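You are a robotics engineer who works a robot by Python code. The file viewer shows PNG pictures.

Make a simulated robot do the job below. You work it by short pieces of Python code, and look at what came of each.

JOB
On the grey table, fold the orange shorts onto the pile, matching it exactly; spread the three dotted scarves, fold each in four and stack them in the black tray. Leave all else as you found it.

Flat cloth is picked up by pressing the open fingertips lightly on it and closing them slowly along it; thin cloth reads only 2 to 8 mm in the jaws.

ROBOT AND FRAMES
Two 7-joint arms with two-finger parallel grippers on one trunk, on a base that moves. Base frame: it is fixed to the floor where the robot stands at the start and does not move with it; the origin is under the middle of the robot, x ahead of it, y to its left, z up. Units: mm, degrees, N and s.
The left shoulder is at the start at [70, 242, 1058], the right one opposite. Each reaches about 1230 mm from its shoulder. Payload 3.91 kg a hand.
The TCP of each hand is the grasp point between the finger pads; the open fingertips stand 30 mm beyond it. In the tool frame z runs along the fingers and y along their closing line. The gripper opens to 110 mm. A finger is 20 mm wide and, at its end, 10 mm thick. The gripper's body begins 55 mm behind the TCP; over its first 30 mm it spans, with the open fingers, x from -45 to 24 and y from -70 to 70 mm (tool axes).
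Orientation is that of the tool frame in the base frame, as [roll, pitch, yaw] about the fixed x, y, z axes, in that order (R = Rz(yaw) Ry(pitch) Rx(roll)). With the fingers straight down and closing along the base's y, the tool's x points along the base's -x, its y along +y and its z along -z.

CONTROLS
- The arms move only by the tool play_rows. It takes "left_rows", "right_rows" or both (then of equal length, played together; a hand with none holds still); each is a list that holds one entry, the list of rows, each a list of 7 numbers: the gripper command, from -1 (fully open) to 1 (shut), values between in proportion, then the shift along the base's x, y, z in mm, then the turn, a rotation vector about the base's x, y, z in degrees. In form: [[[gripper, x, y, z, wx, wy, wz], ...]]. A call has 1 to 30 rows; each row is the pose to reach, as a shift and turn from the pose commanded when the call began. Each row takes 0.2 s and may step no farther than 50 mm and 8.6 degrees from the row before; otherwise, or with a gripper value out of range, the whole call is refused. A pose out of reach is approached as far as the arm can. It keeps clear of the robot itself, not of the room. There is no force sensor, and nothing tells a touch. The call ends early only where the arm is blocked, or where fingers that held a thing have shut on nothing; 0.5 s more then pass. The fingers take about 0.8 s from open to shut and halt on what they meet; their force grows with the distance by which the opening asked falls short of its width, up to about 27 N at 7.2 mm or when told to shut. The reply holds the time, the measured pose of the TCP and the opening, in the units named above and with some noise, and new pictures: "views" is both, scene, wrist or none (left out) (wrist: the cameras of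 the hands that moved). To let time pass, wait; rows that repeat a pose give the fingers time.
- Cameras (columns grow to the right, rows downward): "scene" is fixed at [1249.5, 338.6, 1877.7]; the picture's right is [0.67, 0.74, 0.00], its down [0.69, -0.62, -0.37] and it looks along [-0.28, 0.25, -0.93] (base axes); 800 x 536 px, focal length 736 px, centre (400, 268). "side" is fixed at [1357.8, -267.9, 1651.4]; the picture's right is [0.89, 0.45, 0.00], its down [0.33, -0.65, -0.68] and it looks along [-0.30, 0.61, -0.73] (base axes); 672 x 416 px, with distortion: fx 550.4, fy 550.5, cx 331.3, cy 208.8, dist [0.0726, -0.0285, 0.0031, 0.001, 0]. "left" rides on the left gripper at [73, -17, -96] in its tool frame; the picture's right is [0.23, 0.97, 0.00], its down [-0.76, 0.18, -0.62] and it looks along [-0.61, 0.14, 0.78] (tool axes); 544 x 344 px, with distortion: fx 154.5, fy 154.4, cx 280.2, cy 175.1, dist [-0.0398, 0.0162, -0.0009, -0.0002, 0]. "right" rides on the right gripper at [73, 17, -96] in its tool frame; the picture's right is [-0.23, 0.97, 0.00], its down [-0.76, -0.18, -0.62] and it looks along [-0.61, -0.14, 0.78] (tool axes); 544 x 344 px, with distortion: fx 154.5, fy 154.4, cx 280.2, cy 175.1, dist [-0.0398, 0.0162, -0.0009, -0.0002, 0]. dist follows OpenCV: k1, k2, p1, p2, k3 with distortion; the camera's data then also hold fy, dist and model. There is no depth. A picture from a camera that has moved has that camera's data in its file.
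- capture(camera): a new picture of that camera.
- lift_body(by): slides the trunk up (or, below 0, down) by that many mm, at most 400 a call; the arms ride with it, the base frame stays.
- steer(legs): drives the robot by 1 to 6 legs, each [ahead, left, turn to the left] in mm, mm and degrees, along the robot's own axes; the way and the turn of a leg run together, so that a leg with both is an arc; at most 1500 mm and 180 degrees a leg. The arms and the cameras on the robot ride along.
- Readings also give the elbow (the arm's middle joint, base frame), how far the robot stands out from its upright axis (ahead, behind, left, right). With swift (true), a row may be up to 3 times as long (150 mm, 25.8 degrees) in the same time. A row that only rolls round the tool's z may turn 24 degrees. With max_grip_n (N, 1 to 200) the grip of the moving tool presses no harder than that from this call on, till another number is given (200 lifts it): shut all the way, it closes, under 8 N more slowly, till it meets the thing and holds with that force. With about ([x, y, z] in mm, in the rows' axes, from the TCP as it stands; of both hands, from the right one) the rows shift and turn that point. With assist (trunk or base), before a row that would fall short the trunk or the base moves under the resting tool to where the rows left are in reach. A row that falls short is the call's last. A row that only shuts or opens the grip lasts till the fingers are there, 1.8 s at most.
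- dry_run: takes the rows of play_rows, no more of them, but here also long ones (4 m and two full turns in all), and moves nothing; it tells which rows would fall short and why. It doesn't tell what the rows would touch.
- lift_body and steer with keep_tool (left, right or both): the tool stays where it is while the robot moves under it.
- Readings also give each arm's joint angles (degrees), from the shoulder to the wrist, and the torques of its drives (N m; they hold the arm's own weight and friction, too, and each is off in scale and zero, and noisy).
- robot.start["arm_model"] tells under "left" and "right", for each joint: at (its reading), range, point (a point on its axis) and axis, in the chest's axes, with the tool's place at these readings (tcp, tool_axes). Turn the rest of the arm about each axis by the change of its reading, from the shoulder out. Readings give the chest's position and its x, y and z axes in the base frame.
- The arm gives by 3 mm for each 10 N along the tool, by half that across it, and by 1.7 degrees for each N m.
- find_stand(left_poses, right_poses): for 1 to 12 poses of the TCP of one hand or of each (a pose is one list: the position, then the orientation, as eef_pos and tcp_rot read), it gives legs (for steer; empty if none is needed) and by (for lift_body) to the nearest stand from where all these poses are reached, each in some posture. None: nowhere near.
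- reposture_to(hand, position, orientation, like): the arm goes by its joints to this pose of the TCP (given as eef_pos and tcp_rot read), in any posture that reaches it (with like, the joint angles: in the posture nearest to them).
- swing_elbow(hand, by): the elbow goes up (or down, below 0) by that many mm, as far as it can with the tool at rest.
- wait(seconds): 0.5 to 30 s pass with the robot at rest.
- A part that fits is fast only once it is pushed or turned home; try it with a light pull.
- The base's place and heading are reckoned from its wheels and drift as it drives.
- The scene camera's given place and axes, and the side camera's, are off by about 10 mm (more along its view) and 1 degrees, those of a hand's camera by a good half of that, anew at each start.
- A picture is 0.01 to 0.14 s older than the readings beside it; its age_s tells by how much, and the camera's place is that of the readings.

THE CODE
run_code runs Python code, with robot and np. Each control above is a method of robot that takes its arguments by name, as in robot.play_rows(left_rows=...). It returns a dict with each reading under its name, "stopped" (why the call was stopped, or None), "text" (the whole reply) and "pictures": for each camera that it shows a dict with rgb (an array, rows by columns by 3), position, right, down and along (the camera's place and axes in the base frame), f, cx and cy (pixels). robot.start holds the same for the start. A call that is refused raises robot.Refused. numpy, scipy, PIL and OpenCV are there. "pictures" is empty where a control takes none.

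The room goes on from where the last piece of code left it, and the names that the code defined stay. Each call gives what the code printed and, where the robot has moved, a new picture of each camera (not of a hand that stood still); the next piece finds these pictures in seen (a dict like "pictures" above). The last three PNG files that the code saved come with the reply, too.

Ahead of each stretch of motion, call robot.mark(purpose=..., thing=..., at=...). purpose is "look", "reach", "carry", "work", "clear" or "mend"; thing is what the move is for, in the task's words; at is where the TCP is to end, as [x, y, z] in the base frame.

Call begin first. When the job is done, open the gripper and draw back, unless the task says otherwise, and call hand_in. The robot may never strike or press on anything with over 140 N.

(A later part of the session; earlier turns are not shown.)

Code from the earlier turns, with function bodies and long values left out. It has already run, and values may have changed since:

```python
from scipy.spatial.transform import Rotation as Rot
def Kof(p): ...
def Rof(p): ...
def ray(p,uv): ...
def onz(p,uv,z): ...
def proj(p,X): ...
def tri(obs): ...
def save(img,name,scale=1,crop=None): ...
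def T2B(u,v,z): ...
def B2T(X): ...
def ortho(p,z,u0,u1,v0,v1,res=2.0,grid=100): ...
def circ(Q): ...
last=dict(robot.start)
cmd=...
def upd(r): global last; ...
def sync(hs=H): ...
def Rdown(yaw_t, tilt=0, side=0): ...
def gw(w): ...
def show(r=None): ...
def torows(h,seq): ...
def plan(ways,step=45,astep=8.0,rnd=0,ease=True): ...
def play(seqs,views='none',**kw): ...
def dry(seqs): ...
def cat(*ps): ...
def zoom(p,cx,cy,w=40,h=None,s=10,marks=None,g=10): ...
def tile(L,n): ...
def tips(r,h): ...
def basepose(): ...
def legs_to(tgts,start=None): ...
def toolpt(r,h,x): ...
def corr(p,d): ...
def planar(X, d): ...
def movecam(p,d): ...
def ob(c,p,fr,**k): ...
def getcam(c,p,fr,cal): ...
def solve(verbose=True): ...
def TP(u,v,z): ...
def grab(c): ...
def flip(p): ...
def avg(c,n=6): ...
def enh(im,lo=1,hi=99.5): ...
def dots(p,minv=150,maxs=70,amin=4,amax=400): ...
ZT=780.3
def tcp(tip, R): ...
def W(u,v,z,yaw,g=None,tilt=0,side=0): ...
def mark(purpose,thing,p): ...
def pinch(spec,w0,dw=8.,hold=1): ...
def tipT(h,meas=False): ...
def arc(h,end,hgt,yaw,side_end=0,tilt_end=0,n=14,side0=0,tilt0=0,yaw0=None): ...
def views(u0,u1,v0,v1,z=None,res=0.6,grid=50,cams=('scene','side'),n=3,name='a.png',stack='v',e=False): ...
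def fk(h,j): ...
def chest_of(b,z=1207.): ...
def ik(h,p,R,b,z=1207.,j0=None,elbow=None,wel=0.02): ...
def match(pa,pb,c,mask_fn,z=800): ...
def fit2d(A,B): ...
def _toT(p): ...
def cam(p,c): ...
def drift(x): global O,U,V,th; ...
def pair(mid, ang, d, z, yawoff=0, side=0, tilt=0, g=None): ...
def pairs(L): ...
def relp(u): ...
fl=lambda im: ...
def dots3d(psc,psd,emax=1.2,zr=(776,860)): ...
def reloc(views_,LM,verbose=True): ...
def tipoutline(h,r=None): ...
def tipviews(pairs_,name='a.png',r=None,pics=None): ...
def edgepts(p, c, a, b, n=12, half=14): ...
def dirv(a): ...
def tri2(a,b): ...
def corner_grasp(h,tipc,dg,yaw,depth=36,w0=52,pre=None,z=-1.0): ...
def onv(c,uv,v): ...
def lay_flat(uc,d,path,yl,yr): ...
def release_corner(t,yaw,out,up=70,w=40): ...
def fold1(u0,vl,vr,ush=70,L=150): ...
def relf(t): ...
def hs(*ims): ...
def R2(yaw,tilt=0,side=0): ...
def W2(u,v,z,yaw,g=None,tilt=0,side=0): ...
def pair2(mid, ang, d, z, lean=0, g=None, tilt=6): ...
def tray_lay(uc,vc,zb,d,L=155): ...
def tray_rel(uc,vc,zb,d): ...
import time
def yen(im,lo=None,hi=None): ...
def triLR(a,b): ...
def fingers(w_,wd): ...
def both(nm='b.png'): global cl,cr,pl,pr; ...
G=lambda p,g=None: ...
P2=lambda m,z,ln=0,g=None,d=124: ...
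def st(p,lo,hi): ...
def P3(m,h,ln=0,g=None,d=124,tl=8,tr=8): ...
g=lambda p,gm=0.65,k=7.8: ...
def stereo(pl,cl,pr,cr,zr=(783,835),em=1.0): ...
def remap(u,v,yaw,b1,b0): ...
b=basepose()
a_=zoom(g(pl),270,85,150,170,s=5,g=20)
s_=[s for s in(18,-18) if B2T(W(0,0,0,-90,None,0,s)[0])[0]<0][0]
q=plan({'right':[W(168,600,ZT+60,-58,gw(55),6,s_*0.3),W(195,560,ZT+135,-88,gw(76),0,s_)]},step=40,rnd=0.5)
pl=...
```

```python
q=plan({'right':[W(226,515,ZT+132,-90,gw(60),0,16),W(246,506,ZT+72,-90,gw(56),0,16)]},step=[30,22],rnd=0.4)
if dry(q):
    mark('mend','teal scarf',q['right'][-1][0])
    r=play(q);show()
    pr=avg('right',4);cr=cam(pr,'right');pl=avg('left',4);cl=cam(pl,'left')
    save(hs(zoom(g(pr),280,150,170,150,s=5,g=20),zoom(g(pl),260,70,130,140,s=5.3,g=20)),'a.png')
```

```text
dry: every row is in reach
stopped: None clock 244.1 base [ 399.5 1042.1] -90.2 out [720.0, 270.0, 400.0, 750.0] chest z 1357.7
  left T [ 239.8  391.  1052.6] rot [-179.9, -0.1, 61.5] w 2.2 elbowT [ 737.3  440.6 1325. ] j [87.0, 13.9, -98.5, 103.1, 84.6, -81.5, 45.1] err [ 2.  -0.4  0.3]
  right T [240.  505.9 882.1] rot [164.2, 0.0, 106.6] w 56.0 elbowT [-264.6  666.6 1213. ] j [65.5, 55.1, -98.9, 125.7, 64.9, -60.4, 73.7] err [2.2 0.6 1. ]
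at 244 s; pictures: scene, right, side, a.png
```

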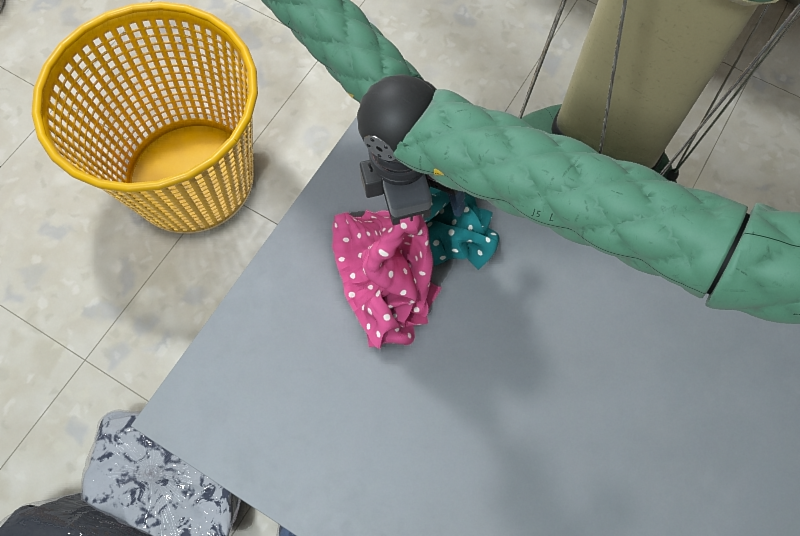

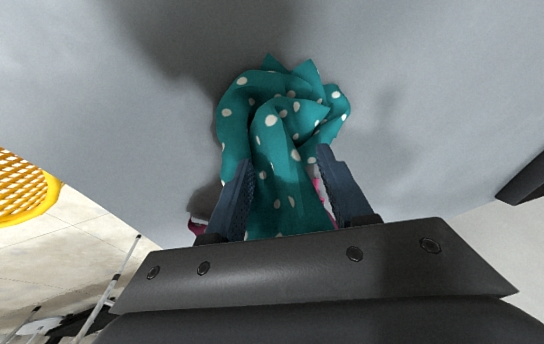

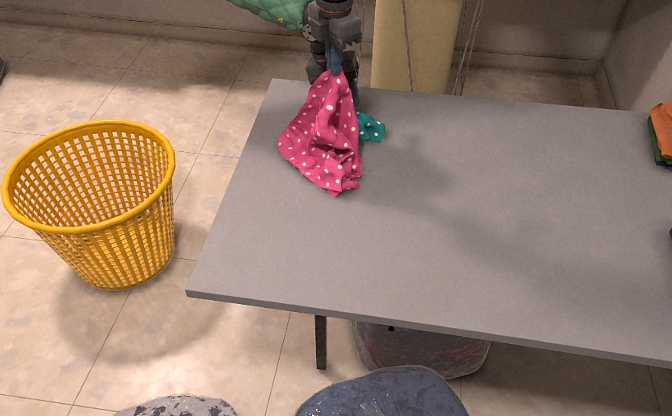

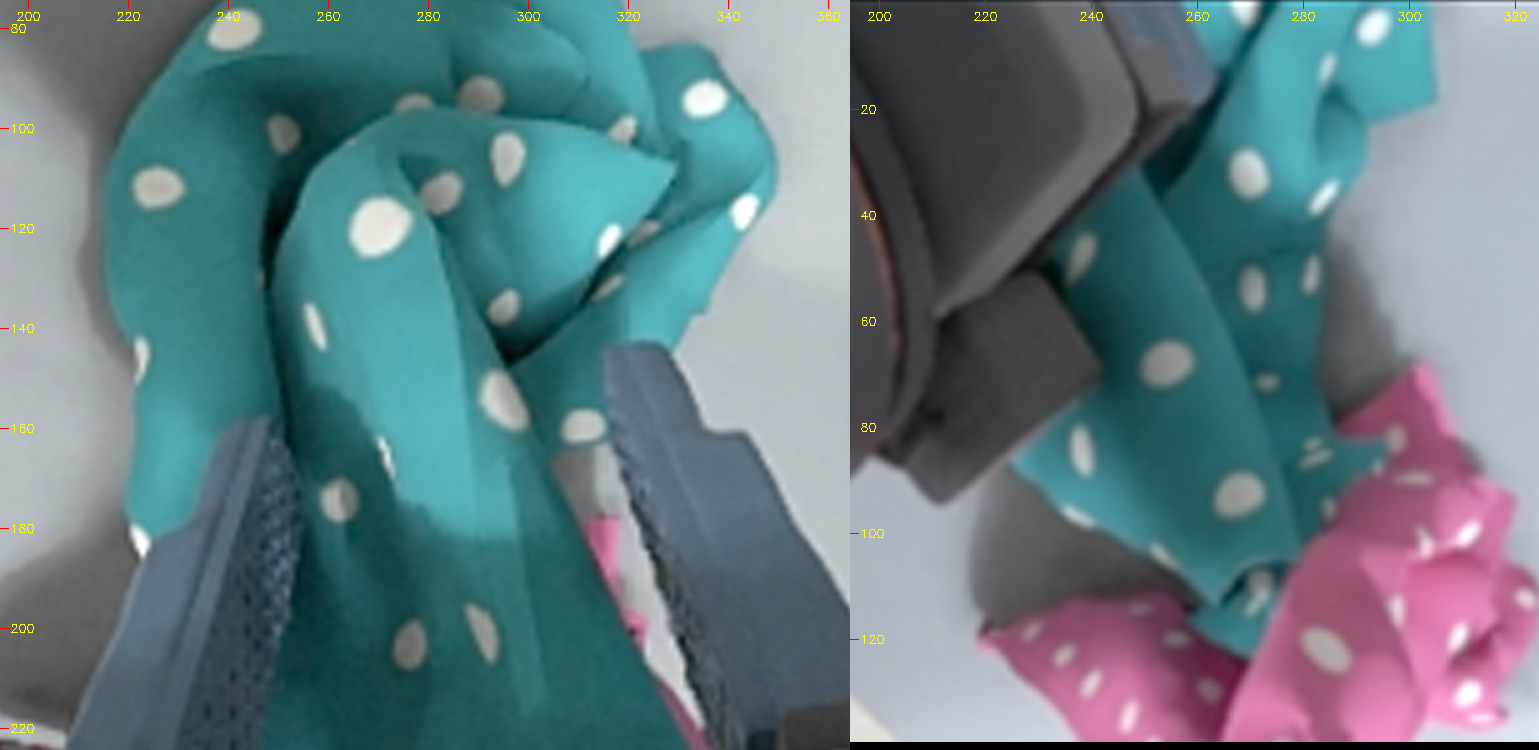

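```python
r=play(cat({'right':[W(246,505,ZT+69,-90,gw(w),0,16) for w in(44,32,20)]+[W(246,505,ZT+69,-90,1.0,0,16)]*2}))
print(last['right_grip_width'])
if last['right_grip_width']>0.8:
    q=plan({'right':[W(228,562,ZT+68,-90,None,0,16)]},step=12)
    dry(q);mark('mend','teal scarf',q['right'][-1][0])
    r=play(q)
show()
pr=avg('right',4);cr=cam(pr,'right');pl=avg('left',4);cl=cam(pl,'left')
save(hs(zoom(g(pr),280,150,170,150,s=5,g=20),zoom(g(pl),260,85,130,140,s=5.3,g=20)),'a.png')
```

```text
2.2
dry: every row is in reach
stopped: None clock 252.2 base [ 399.5 1042.1] -90.2 out [720.0, 270.0, 400.0, 780.0] chest z 1356.6
  left T [ 240.   391.8 1050.6] rot [-179.7, -0.2, 61.6] w 2.2 elbowT [ 737.3  440.6 1323. ] j [86.9, 13.9, -98.5, 103.1, 84.7, -81.4, 45.1] err [ 1.9  0.4 -1.7]
  right T [221.6 560.  879.4] rot [163.9, -0.1, 106.2] w 2.2 elbowT [-288.   700.5 1215. ] j [63.6, 59.2, -100.6, 131.4, 60.3, -59.6, 76.5] err [ 2.4 -1.4  2.3]
at 253 s; pictures: scene, right, side, a.png
```

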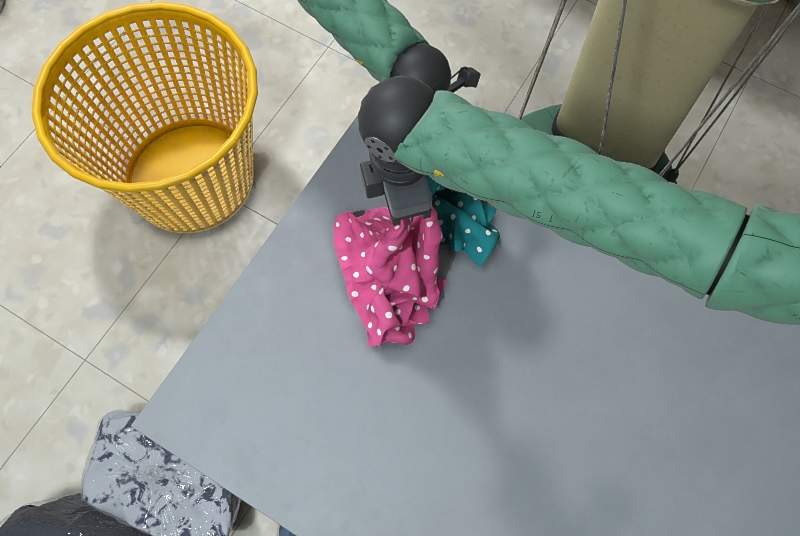

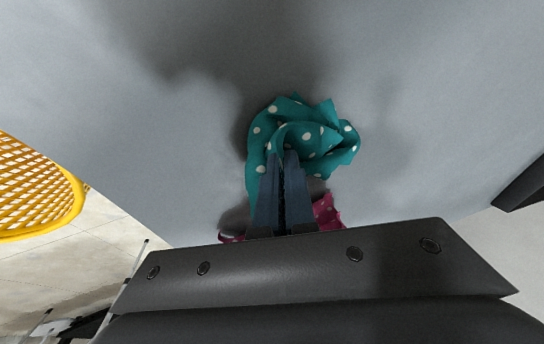

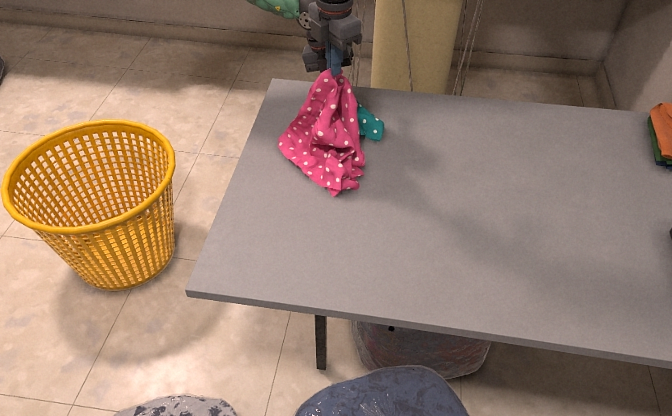

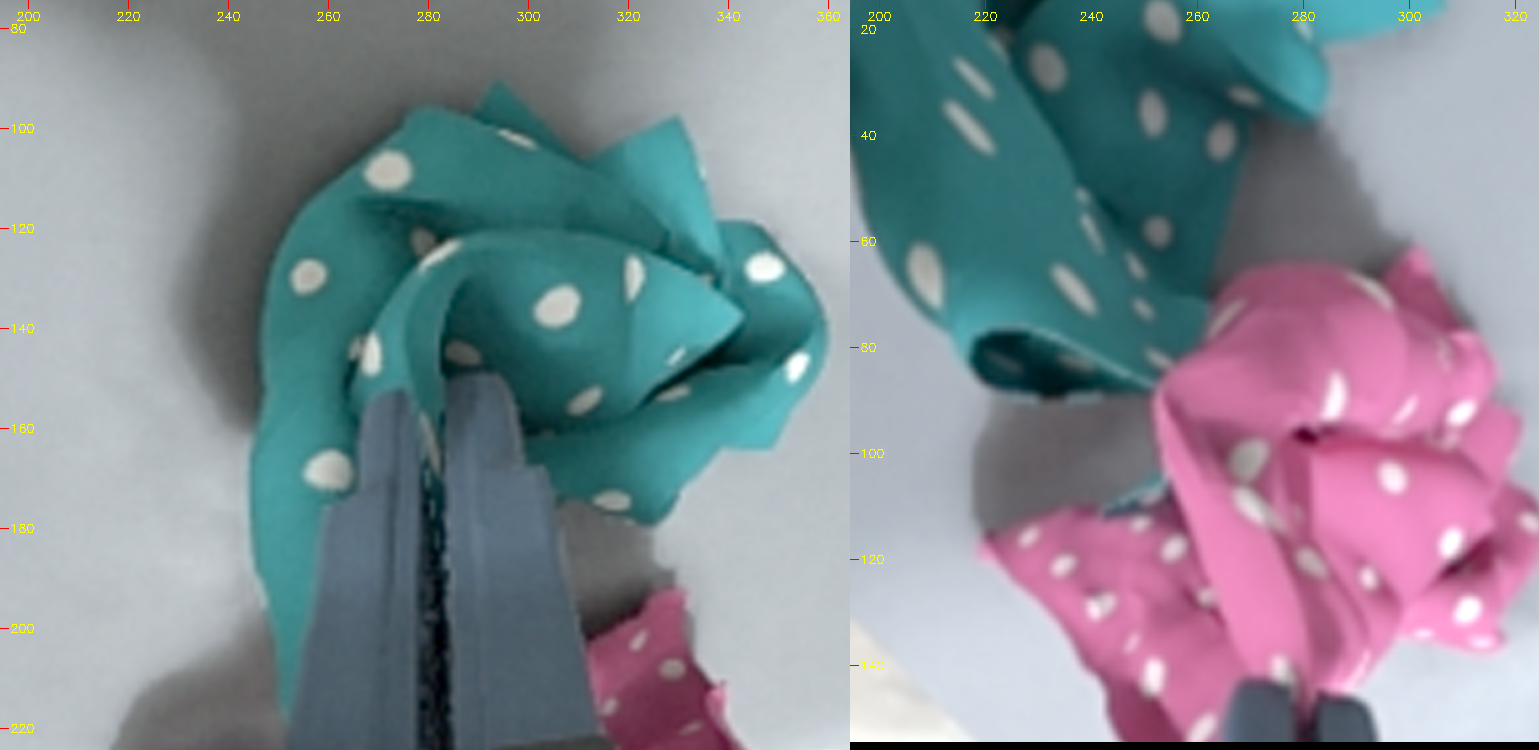

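```python
pl=avg('left',14);cl=cam(pl,'left')
save(zoom(g(pl),250,92,70,60,s=18,g=10),'a.png')
print({k:last[k] for k in last if 'torq' in k});print(last['text'][:1500])
```

```text
{'left_joint torques': [49.23, 3.68, 22.92, -0.84, -0.93, -0.33, 0.08], 'right_joint torques': [24.29, 12.26, 6.6, 9.65, 0.9, 0.33, 0.44]}
clock: 252.2
left_eef_pos: [938.5, 609.3, 1050.6]
left_tcp_rot: [-179.7, -0.2, 61.6]
left_grip_width: 2.2
left_joint angles: [86.9, 13.9, -98.5, 103.1, 84.7, -81.4, 45.1]
left_joint torques: [49.23, 3.68, 22.92, -0.84, -0.93, -0.33, 0.08]
left_elbow: [1402.0, 796.0, 1323.0]
right_eef_pos: [873.6, 765.5, 879.4]
right_tcp_rot: [163.9, -0.1, 106.2]
right_grip_width: 2.2
right_joint angles: [63.6, 59.2, -100.6, 131.4, 60.3, -59.6, 76.5]
right_joint torques: [24.29, 12.26, 6.6, 9.65, 0.9, 0.33, 0.44]
right_elbow: [345.0, 757.0, 1215.0]
right joints allow a turn about the tool's z of: [100.0, -270.0]
trunk travel left (down, up): [-803.0, 137.0]
robot x, y, heading: [908.6, 1278.2, -73.9]
stands out: [720.0, 270.0, 400.0, 780.0]
chest position: [908.7, 1266.9, 1356.6]
chest axes: [[0.2811, -0.9596, -0.0091], [0.9597, 0.2811, 0.0031], [-0.0004, -0.0096, 1.0]]
at 253 s; pictures: a.png
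```

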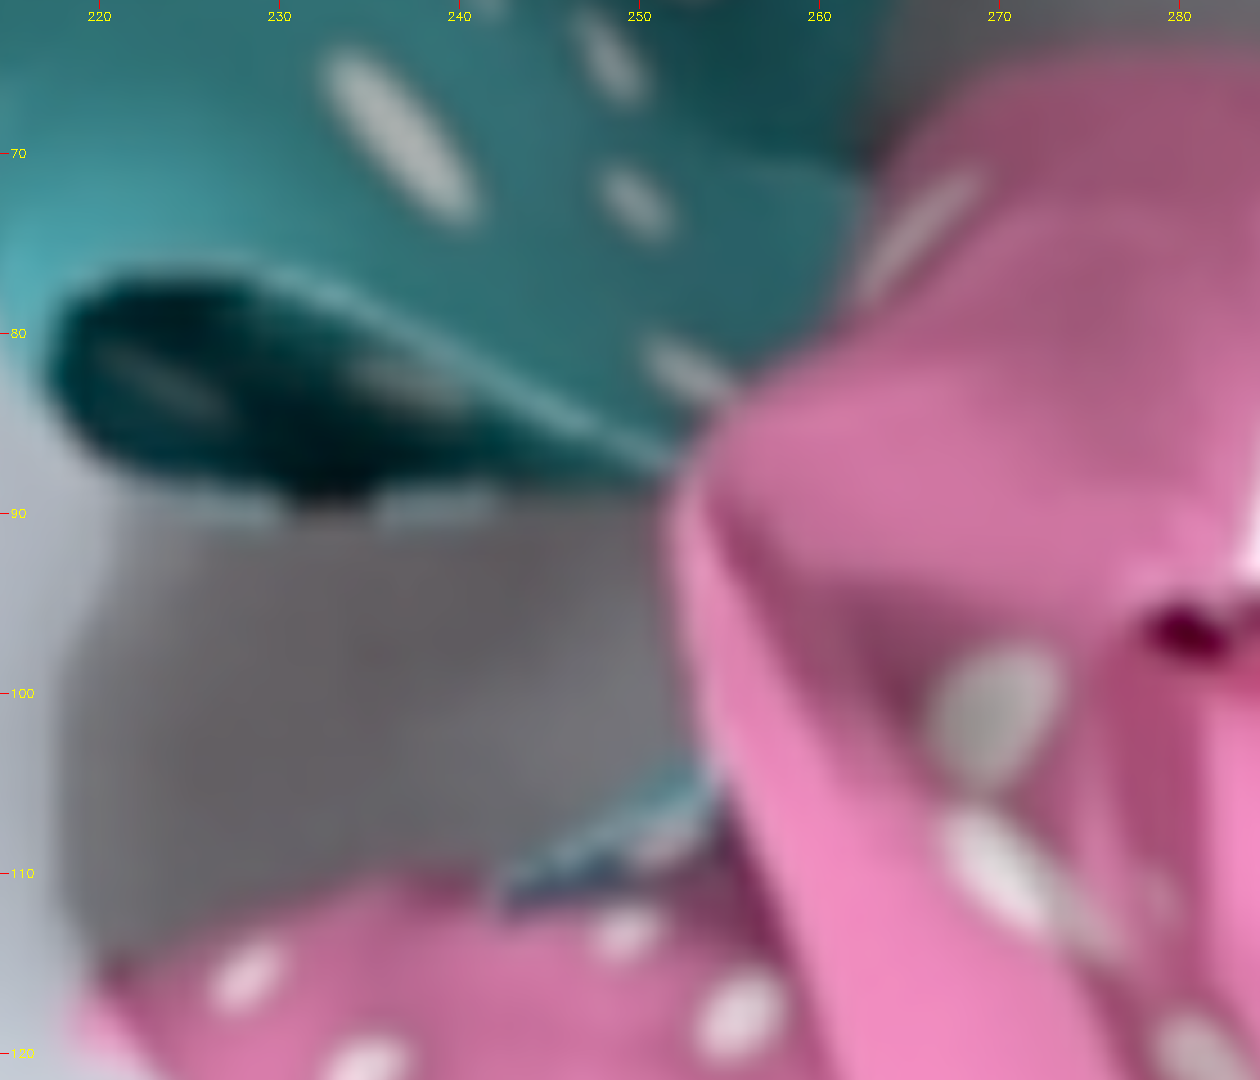

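```python
def errT(h): return (tipT(h,True)-tipT(h)).round(1)
print(errT('left'),errT('right'))
for i in range(2):
    t=tipT('right');w_=W(t[0]-1,t[1]+11,t[2]-8,-90,None,0,16)
    mark('mend','teal scarf',w_[0])
    r=play(plan({'right':[w_]},step=7,ease=False))
    print(i,r['clock'],errT('left'),errT('right'),r['left_grip_width'],r['right_grip_width'],r['left_joint torques'])
    if r['stopped'] or errT('left')[2]>-0.8: break
pr=avg('right',3);cr=cam(pr,'right');pl=avg('left',3);cl=cam(pl,'left')
save(hs(zoom(g(pr),280,150,170,150,s=5,g=20),zoom(g(pl),260,85,130,140,s=5.3,g=20)),'a.png')
```

```text
[ 1.9  0.  -1.7] [ 1.9 -2.   2.3]
0 253.9 [ 1.7  0.8 -2.3] [ 2.  -2.3  2.7] 2.4 2.4 [50.5, 4.51, 22.81, -1.99, -1.14, -0.56, -0.19]
1 254.9 [ 1.9  0.5 -2.1] [ 2.1 -1.6  3. ] 2.2 2.2 [49.99, 3.96, 22.63, -1.69, -1.18, -0.5, -0.01]
at 256 s; pictures: scene, right, side, a.png
```

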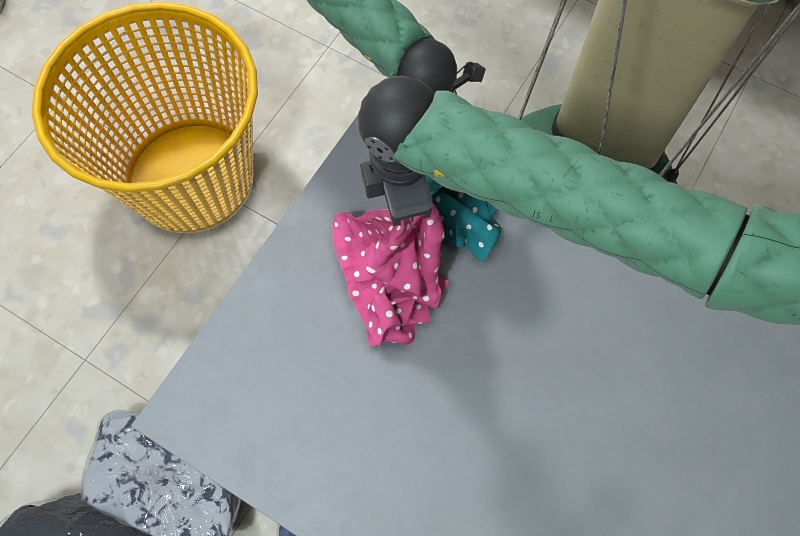

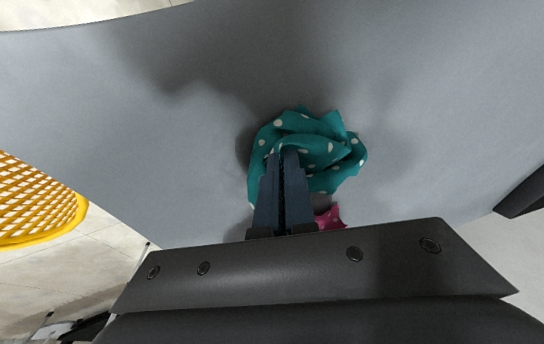

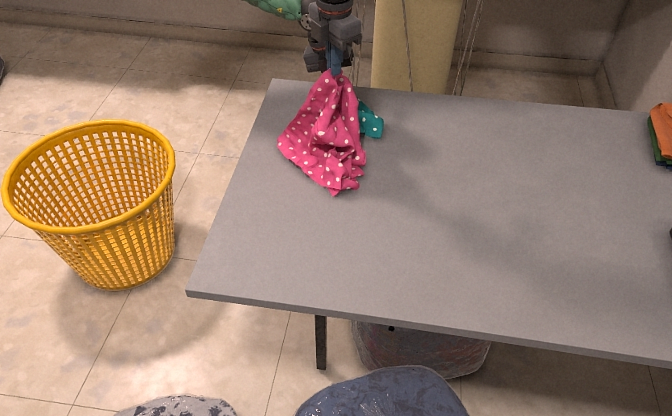

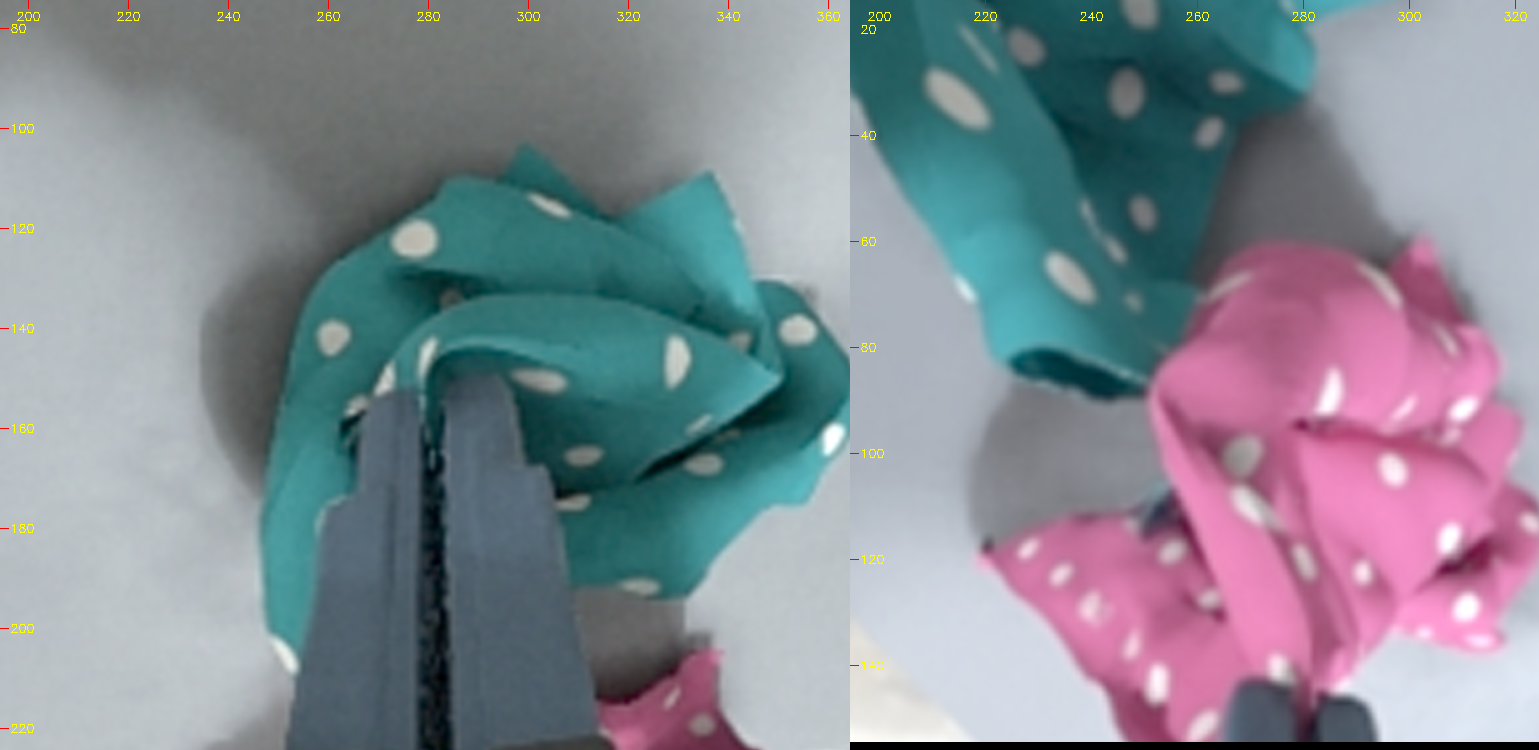

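```python
R0=cmd['right']['R'];p0=cmd['right']['p'].copy()
R1=R0*Rot.from_euler('z',-105,degrees=True)
q=plan({'right':[(p0,R1,None)]},astep=15)
dry(q);mark('mend','teal scarf',p0)
r=play(q);print(r['clock'],errT('left'),errT('right'),r['left_grip_width'],r['right_grip_width'])
dv=T2B(-1,6.5,-4.5)-T2B(0,0,0)
for i in range(3):
    if r['stopped'] or (i>0 and errT('left')[2]>-0.8): break
    r=play({'right':[(cmd['right']['p']+dv,R1,1.0)]})
    print(i,r['clock'],errT('left'),errT('right'),r['left_grip_width'],r['right_grip_width'],r['left_joint torques'])
pr=avg('right',3);cr=cam(pr,'right');pl=avg('left',3);cl=cam(pl,'left')
save(hs(zoom(g(pr),250,150,200,150,s=4.4,g=20),zoom(g(pl),260,85,130,140,s=5,g=20)),'a.png')
```

```text
dry: every row is in reach
257.7 [ 1.9  1.4 -3. ] [ 2.1 -2.6  3. ] 2.2 3.6
0 259.0 [ 1.9  2.8 -4.5] [ 2.3 -4.2  4.6] 2.4 2.2 [55.54, 4.99, 26.75, -4.02, -2.38, -0.59, 0.09]
1 259.7 [ 1.9  4.5 -5.8] [ 2.2 -4.8  6.2] 2.4 2.4 [56.95, 7.64, 27.25, -7.65, -3.25, -0.4, -0.21]
2 260.4 [ 2.1  1.5 -2.5] [ 2.2 -2.3  3.4] 1.8 2.0 [53.12, 4.18, 23.33, -2.5, -1.64, -0.44, -0.11]
at 261 s; pictures: scene, right, side, a.png
```

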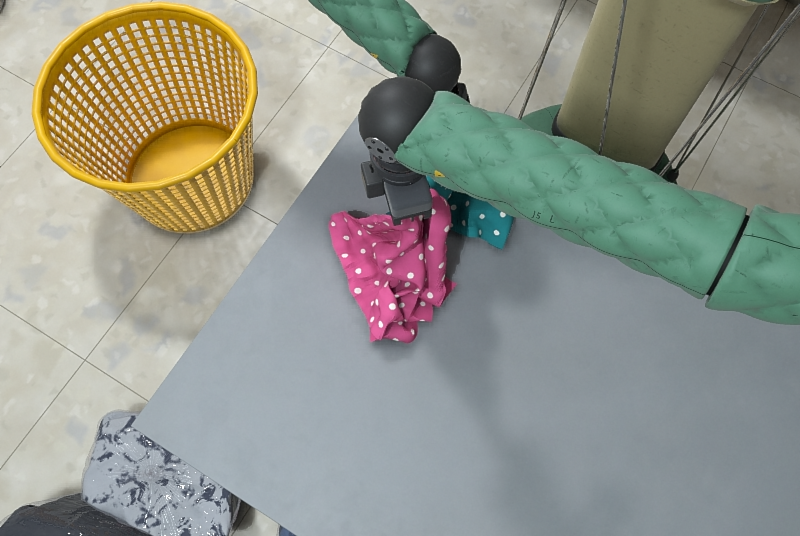

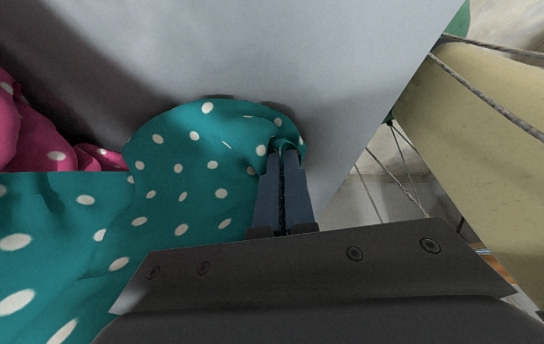

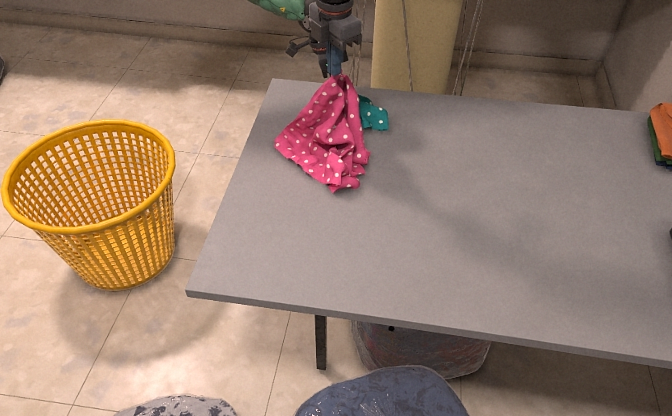

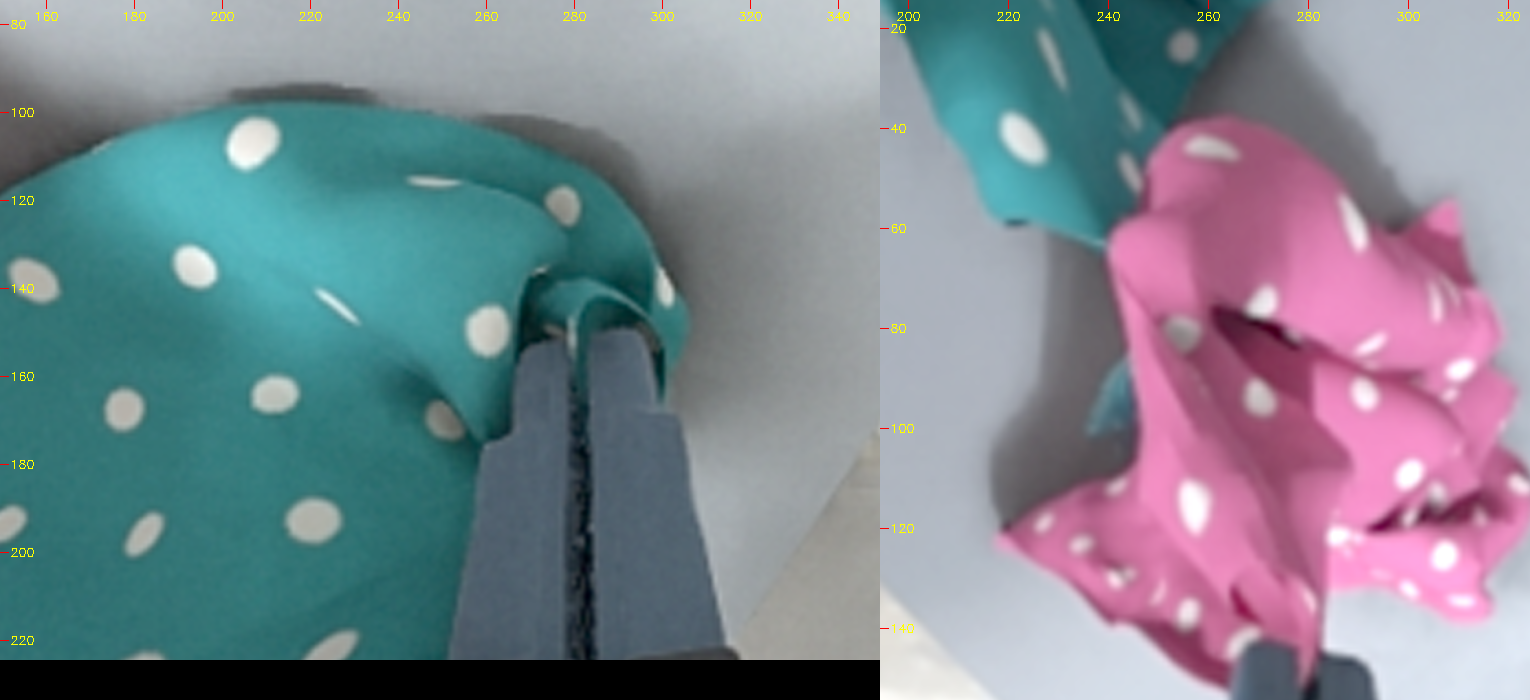

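```python
t=tipT('right');print(t,tipT('left'))
s1=plan({'right':[(T2B(*(B2T(cmd['right']['p'])+np.array([8,-35,16]))),R0*Rot.from_euler('z',-70,degrees=True),None),W(240,545,ZT+62,-90,None,0,16)]},step=25,astep=7.5)
t0=time.time()
mark('mend','teal scarf',s1['right'][-1][0])
r=play(s1);print('wall',time.time()-t0,len(s1['right'])*0.2)
r=play({'right':[W(240,545,ZT+62,-90,gw(26),0,16),W(238,547,ZT+66,-90,gw(48),0,16)]})
q=plan({'right':[W(205,560,ZT+135,-92,gw(52),0,14),W(80,520,ZT+125,-96,None,0,6),W(62,440,ZT+90,-98)]},step=42,rnd=0.8)
dry(q);mark('reach','pink scarf',q['right'][-1][0])
r=play(q);show()
pr=avg('right',5);cr=cam(pr,'right');pl=avg('left',4);cl=cam(pl,'left');sc=avg('scene',4);sd=avg('side',4)
save(hs(zoom(g(pr),320,130,170,150,s=5,g=20),zoom(g(pl),270,95,130,150,s=5,g=20)),'a.png')
save(hs(zoom(sc,380,260,150,200,s=4,g=20),zoom(sd,325,135,140,150,s=5.3,g=20)),'b.png')
```

```text
[223.  603.5 818.8] [ 238.   392.  1022.3]
wall 19.622859001159668 3.0
dry: every row is in reach
stopped: None clock 268.2 base [ 399.5 1042.1] -90.2 out [720.0, 270.0, 400.0, 810.0] chest z 1356.7
  left T [ 239.8  391.4 1052.6] rot [-179.9, -0.1, 61.5] w 1.8 elbowT [ 737.3  440.6 1325. ] j [87.1, 14.0, -98.5, 103.3, 84.7, -81.5, 45.2] err [ 1.9 -0.   0.3]
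  right T [ 63.4 439.3 901. ] rot [-179.8, -0.2, 98.4] w 52.0 elbowT [-314.5  723.9 1269. ] j [71.8, 64.5, -99.6, 119.1, 69.2, -71.7, 66.7] err [ 1.5 -0.3  0.7]
at 268 s; pictures: scene, right, left, side, a.png, b.png
```

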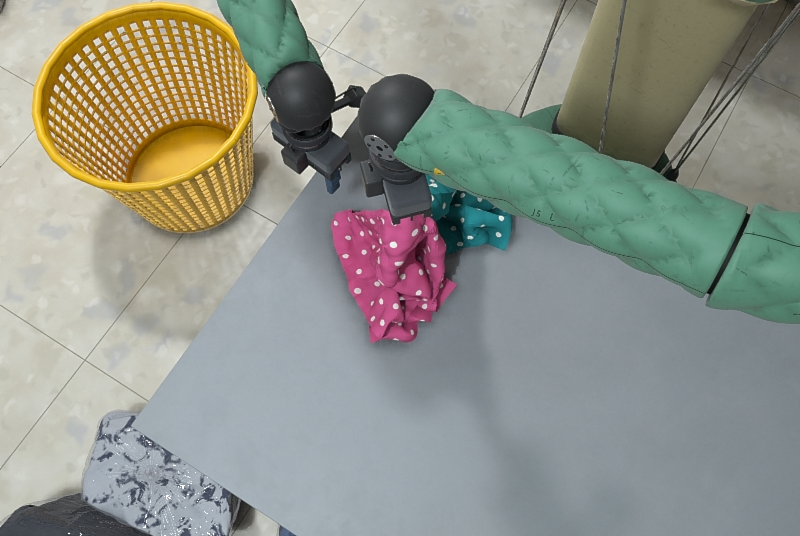

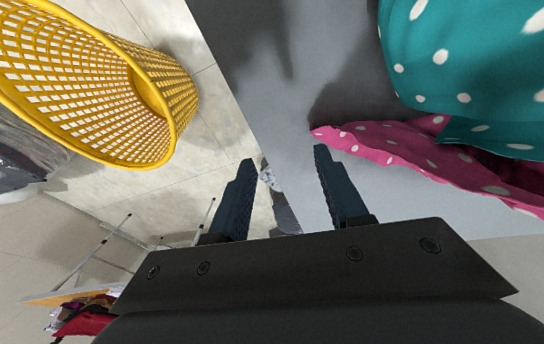

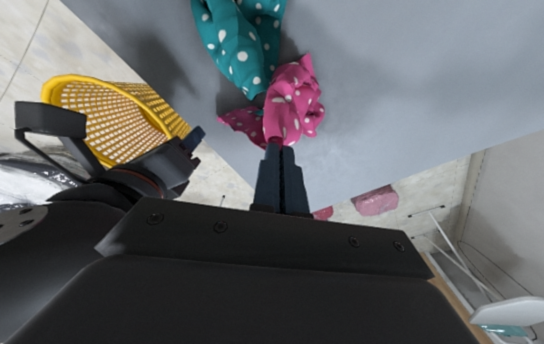

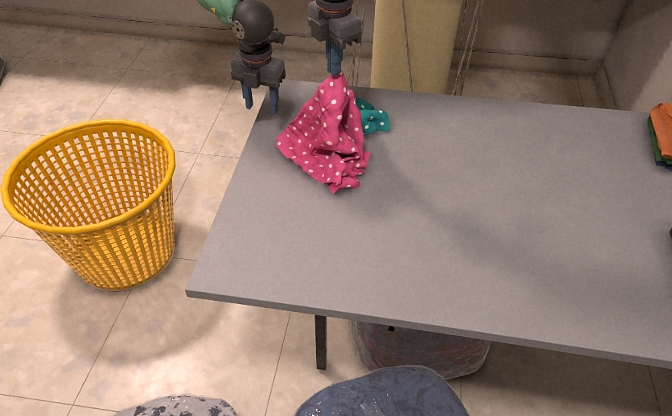

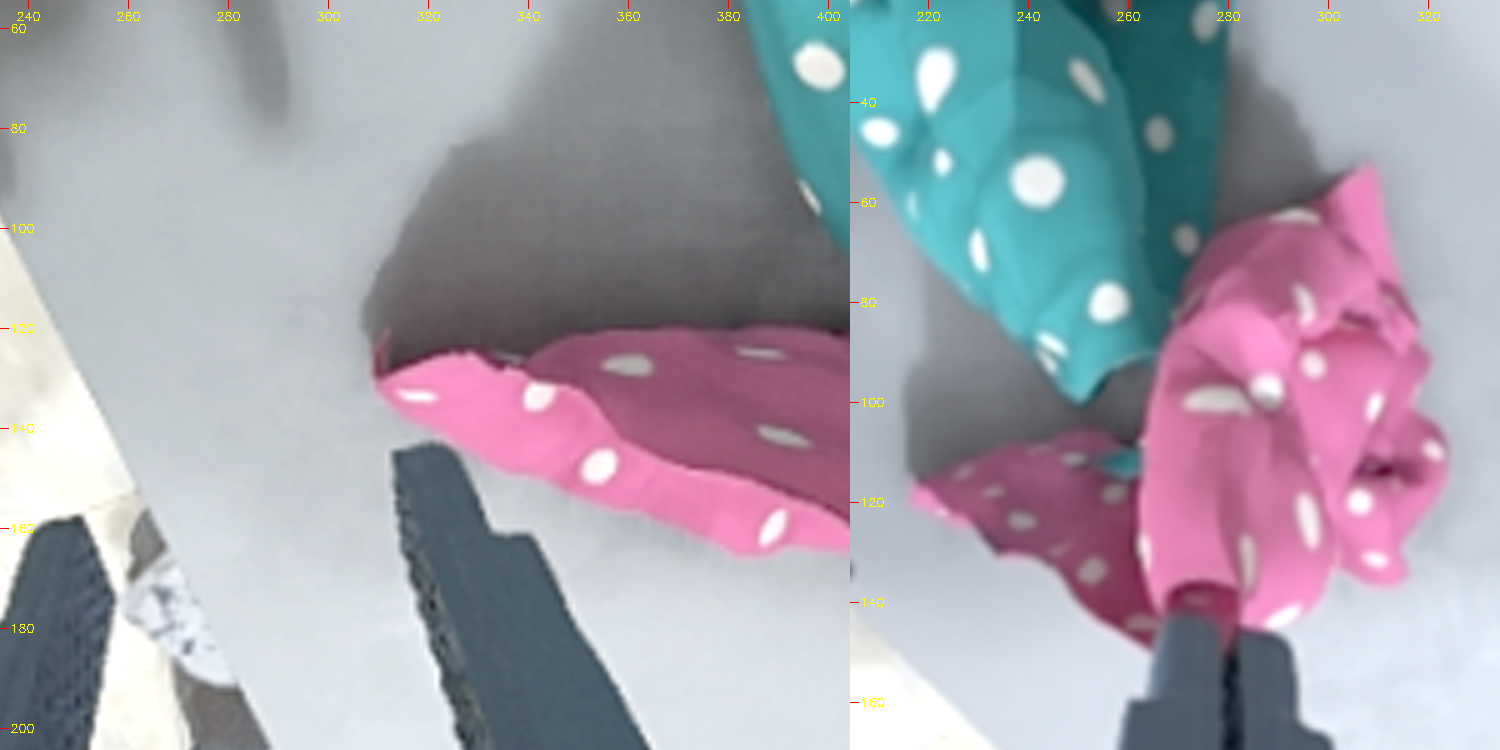

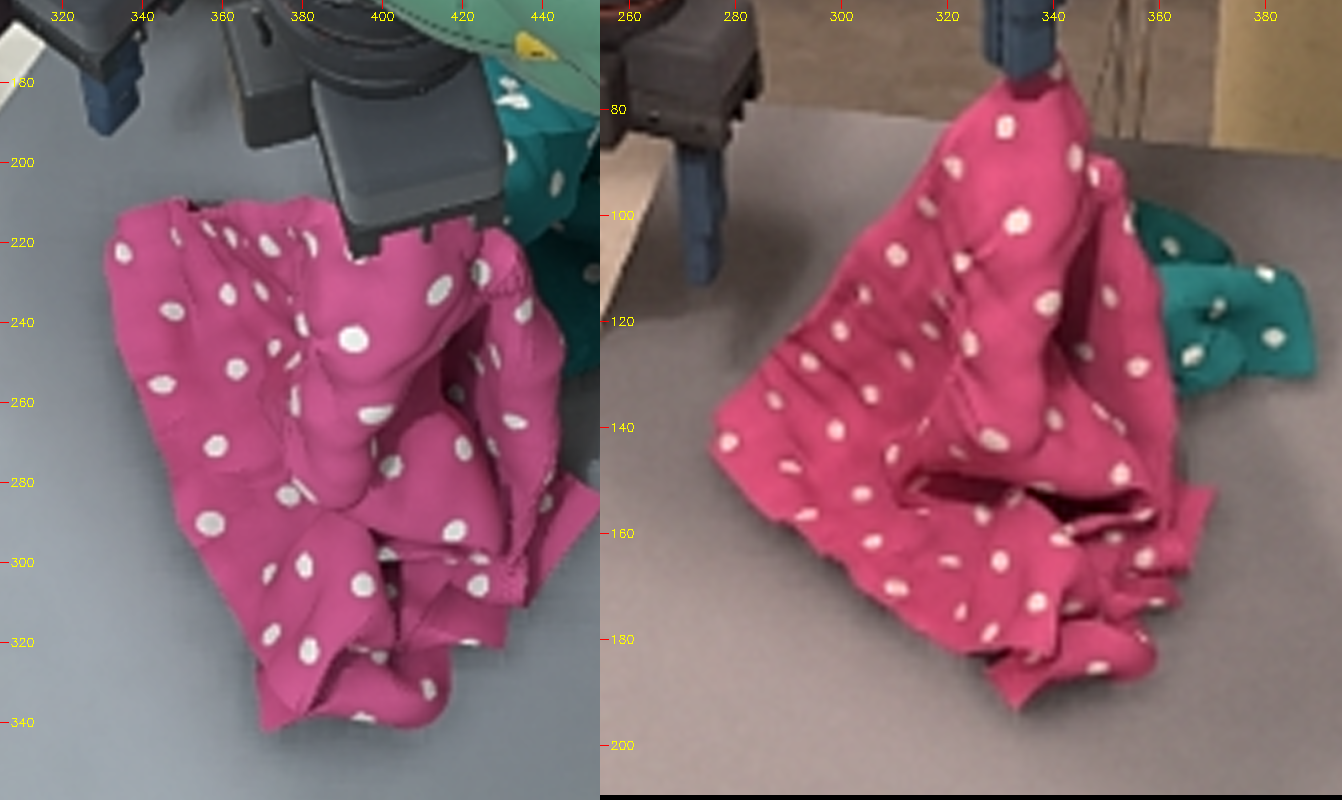

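```python
show()
pr=avg('right',6);cr=cam(pr,'right');sc=avg('scene',4);sd=avg('side',4)
def tri3(a,b,c):
    o=[(cam(sc,'scene'),a),(cam(sd,'side'),b),(cr,c)];Y,e=tri([x for x in o if x[1] is not None]);return B2T(Y).round(1),e.round(1)
print('dot',tri3((335,222.5),(278.7,142.6),(318,133.5)))
print('dot2',tri3((348.7,218),(287.3,134.8),(342,133.5)))
print('dot3',tri3((357,216.5),(293.8,127.4),(354,147.5)))
for k,(a,b) in {'r2':((347.5,237),(290.3,147.3)),'r3':((345,255.3),(293.3,156.5)),'r2b':((361.3,233),(299,140.5)),'e1':((334.5,213.5),(276.3,137)),'e2':((330.8,224),(275.3,145))}.items(): print(k,*tri2(a,b))
for px in[(309.5,130),(312,120),(330,125),(322,141)]: print(px,[B2T(onz(cr,px,z)).round()[:2].tolist() for z in(782,790,800,810)])
save(hs(zoom(g(pr),330,130,70,60,s=12,g=10),ortho(cam(sc,'scene'),ZT+6,50,190,340,480,0.2,20)),'a.png')
```

```text
stopped: None clock 268.2 base [ 399.5 1042.1] -90.2 out [720.0, 270.0, 400.0, 810.0] chest z 1356.7
  left T [ 239.8  391.4 1052.6] rot [-179.9, -0.1, 61.5] w 1.8 elbowT [ 737.3  440.6 1325. ] j [87.1, 14.0, -98.5, 103.3, 84.7, -81.5, 45.2] err [ 1.9 -0.   0.3]
  right T [ 63.4 439.3 901. ] rot [-179.8, -0.2, 98.4] w 52.0 elbowT [-314.5  723.9 1269. ] j [71.8, 64.5, -99.6, 119.1, 69.2, -71.7, 66.7] err [ 1.5 -0.3  0.7]
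dot (array([104.2, 414.5, 791.9]), array([0.8, 0.7, 0.2]))
dot2 (array([127.3, 419.5, 818.5]), array([3.3, 2.7, 1.6]))
dot3 (array([140.2, 417. , 843.5]), array([7.1, 4.2, 9.9]))
r2 [135.5 402.8 791.5] 0.5
r3 [148.6 374.2 789.1] 0.5
r2b [154.7 415.8 804.4] 0.5
e1 [ 97.  424.6 800.2] 0.3
e2 [ 97.2 410.1 786.9] 0.1
(309.5, 130) [[95.0, 419.0], [95.0, 423.0], [95.0, 427.0], [94.0, 431.0]]
(312, 120) [[102.0, 431.0], [101.0, 434.0], [101.0, 438.0], [100.0, 442.0]]
(330, 125) [[123.0, 416.0], [122.0, 420.0], [120.0, 424.0], [118.0, 429.0]]
(322, 141) [[108.0, 397.0], [107.0, 401.0], [106.0, 406.0], [105.0, 412.0]]
at 268 s; pictures: a.png
```

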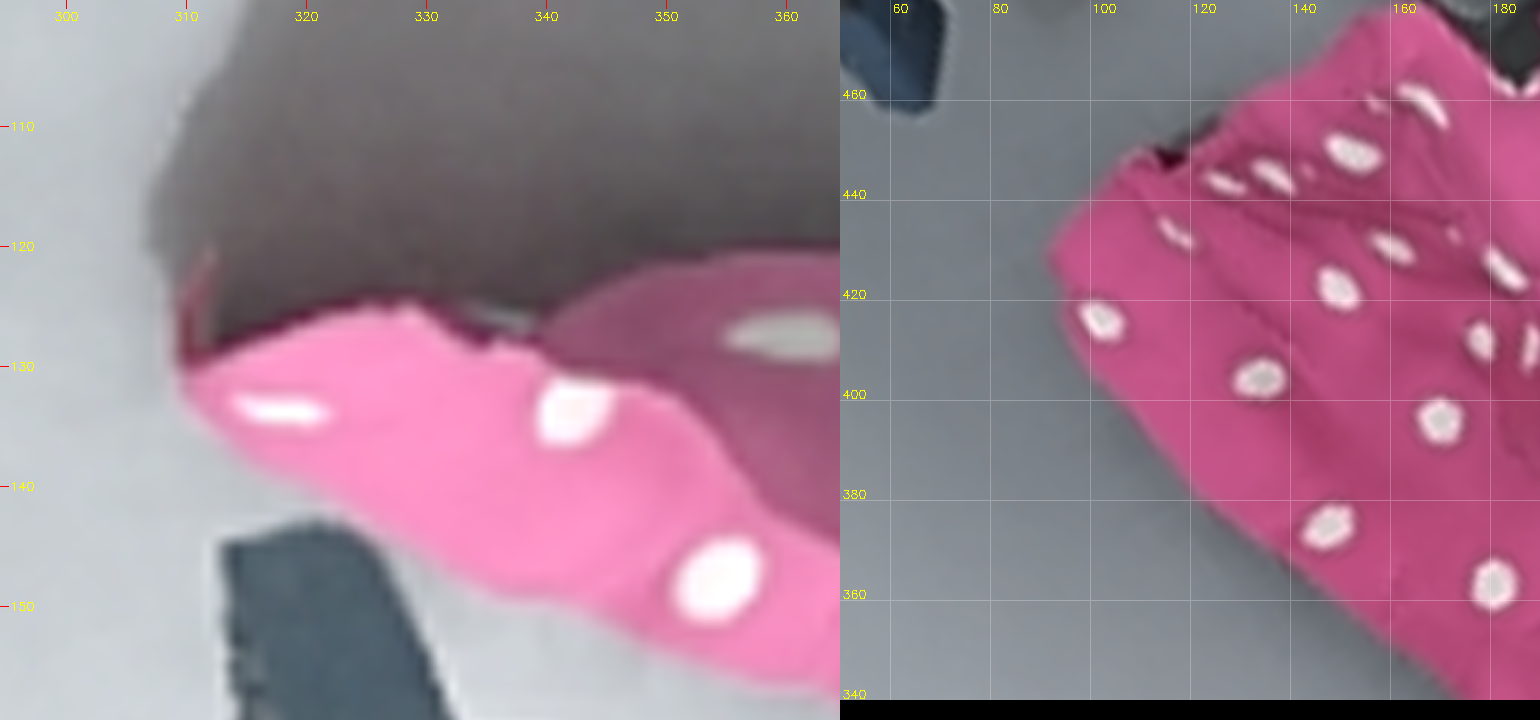

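```python
ctr=np.array([106.5,408.]);Gc=lambda p,z,g_=None:W(p[0],p[1],z,-20,g_,28)
f2=dirv(-20)*np.sin(np.radians(28));fz=np.cos(np.radians(28))
q=plan({'right':[Gc(ctr-f2*48,786.5+fz*48,gw(52)),Gc(ctr-f2*8,786.5+fz*8),Gc(ctr,786)]},step=[30,22,8],rnd=0.3)
if dry(q):
    mark('reach','pink scarf',q['right'][-1][0])
    r=play(q);print(tipT('right',True))
    pr=avg('right',3);a_=zoom(g(pr),280,150,140,110,s=5.5,g=20)
    r=play({'right':[Gc(ctr+dirv(70)*17*(52-w)/48,786,gw(w)) for w in(43,34,25,16)]+[Gc(ctr+dirv(70)*17,786,1.0)]*2});show()
    pr=avg('right',3);save(hs(a_,zoom(g(pr),280,150,140,110,s=5.5,g=20)),'a.png')
```

```text
dry: every row is in reach
[108.4 407.3 786.2]
stopped: None clock 272.8 base [ 399.5 1042.1] -90.2 out [720.0, 270.0, 400.0, 810.0] chest z 1357.1
  left T [ 240.4  391.  1052.3] rot [-179.9, -0.1, 61.6] w 1.8 elbowT [ 738.5  441.3 1325. ] j [87.0, 14.0, -98.5, 103.2, 84.7, -81.5, 45.0] err [ 2.6 -0.3  0. ]
  right T [101.  428.2 812.6] rot [179.9, 28.0, 176.4] w 0.0 elbowT [-315.9  736.9 1243. ] j [66.2, 64.7, -105.1, 112.3, 75.2, -34.4, -22.2] err [ 2.  -0.   0.1]
at 273 s; pictures: scene, right, side, a.png
```

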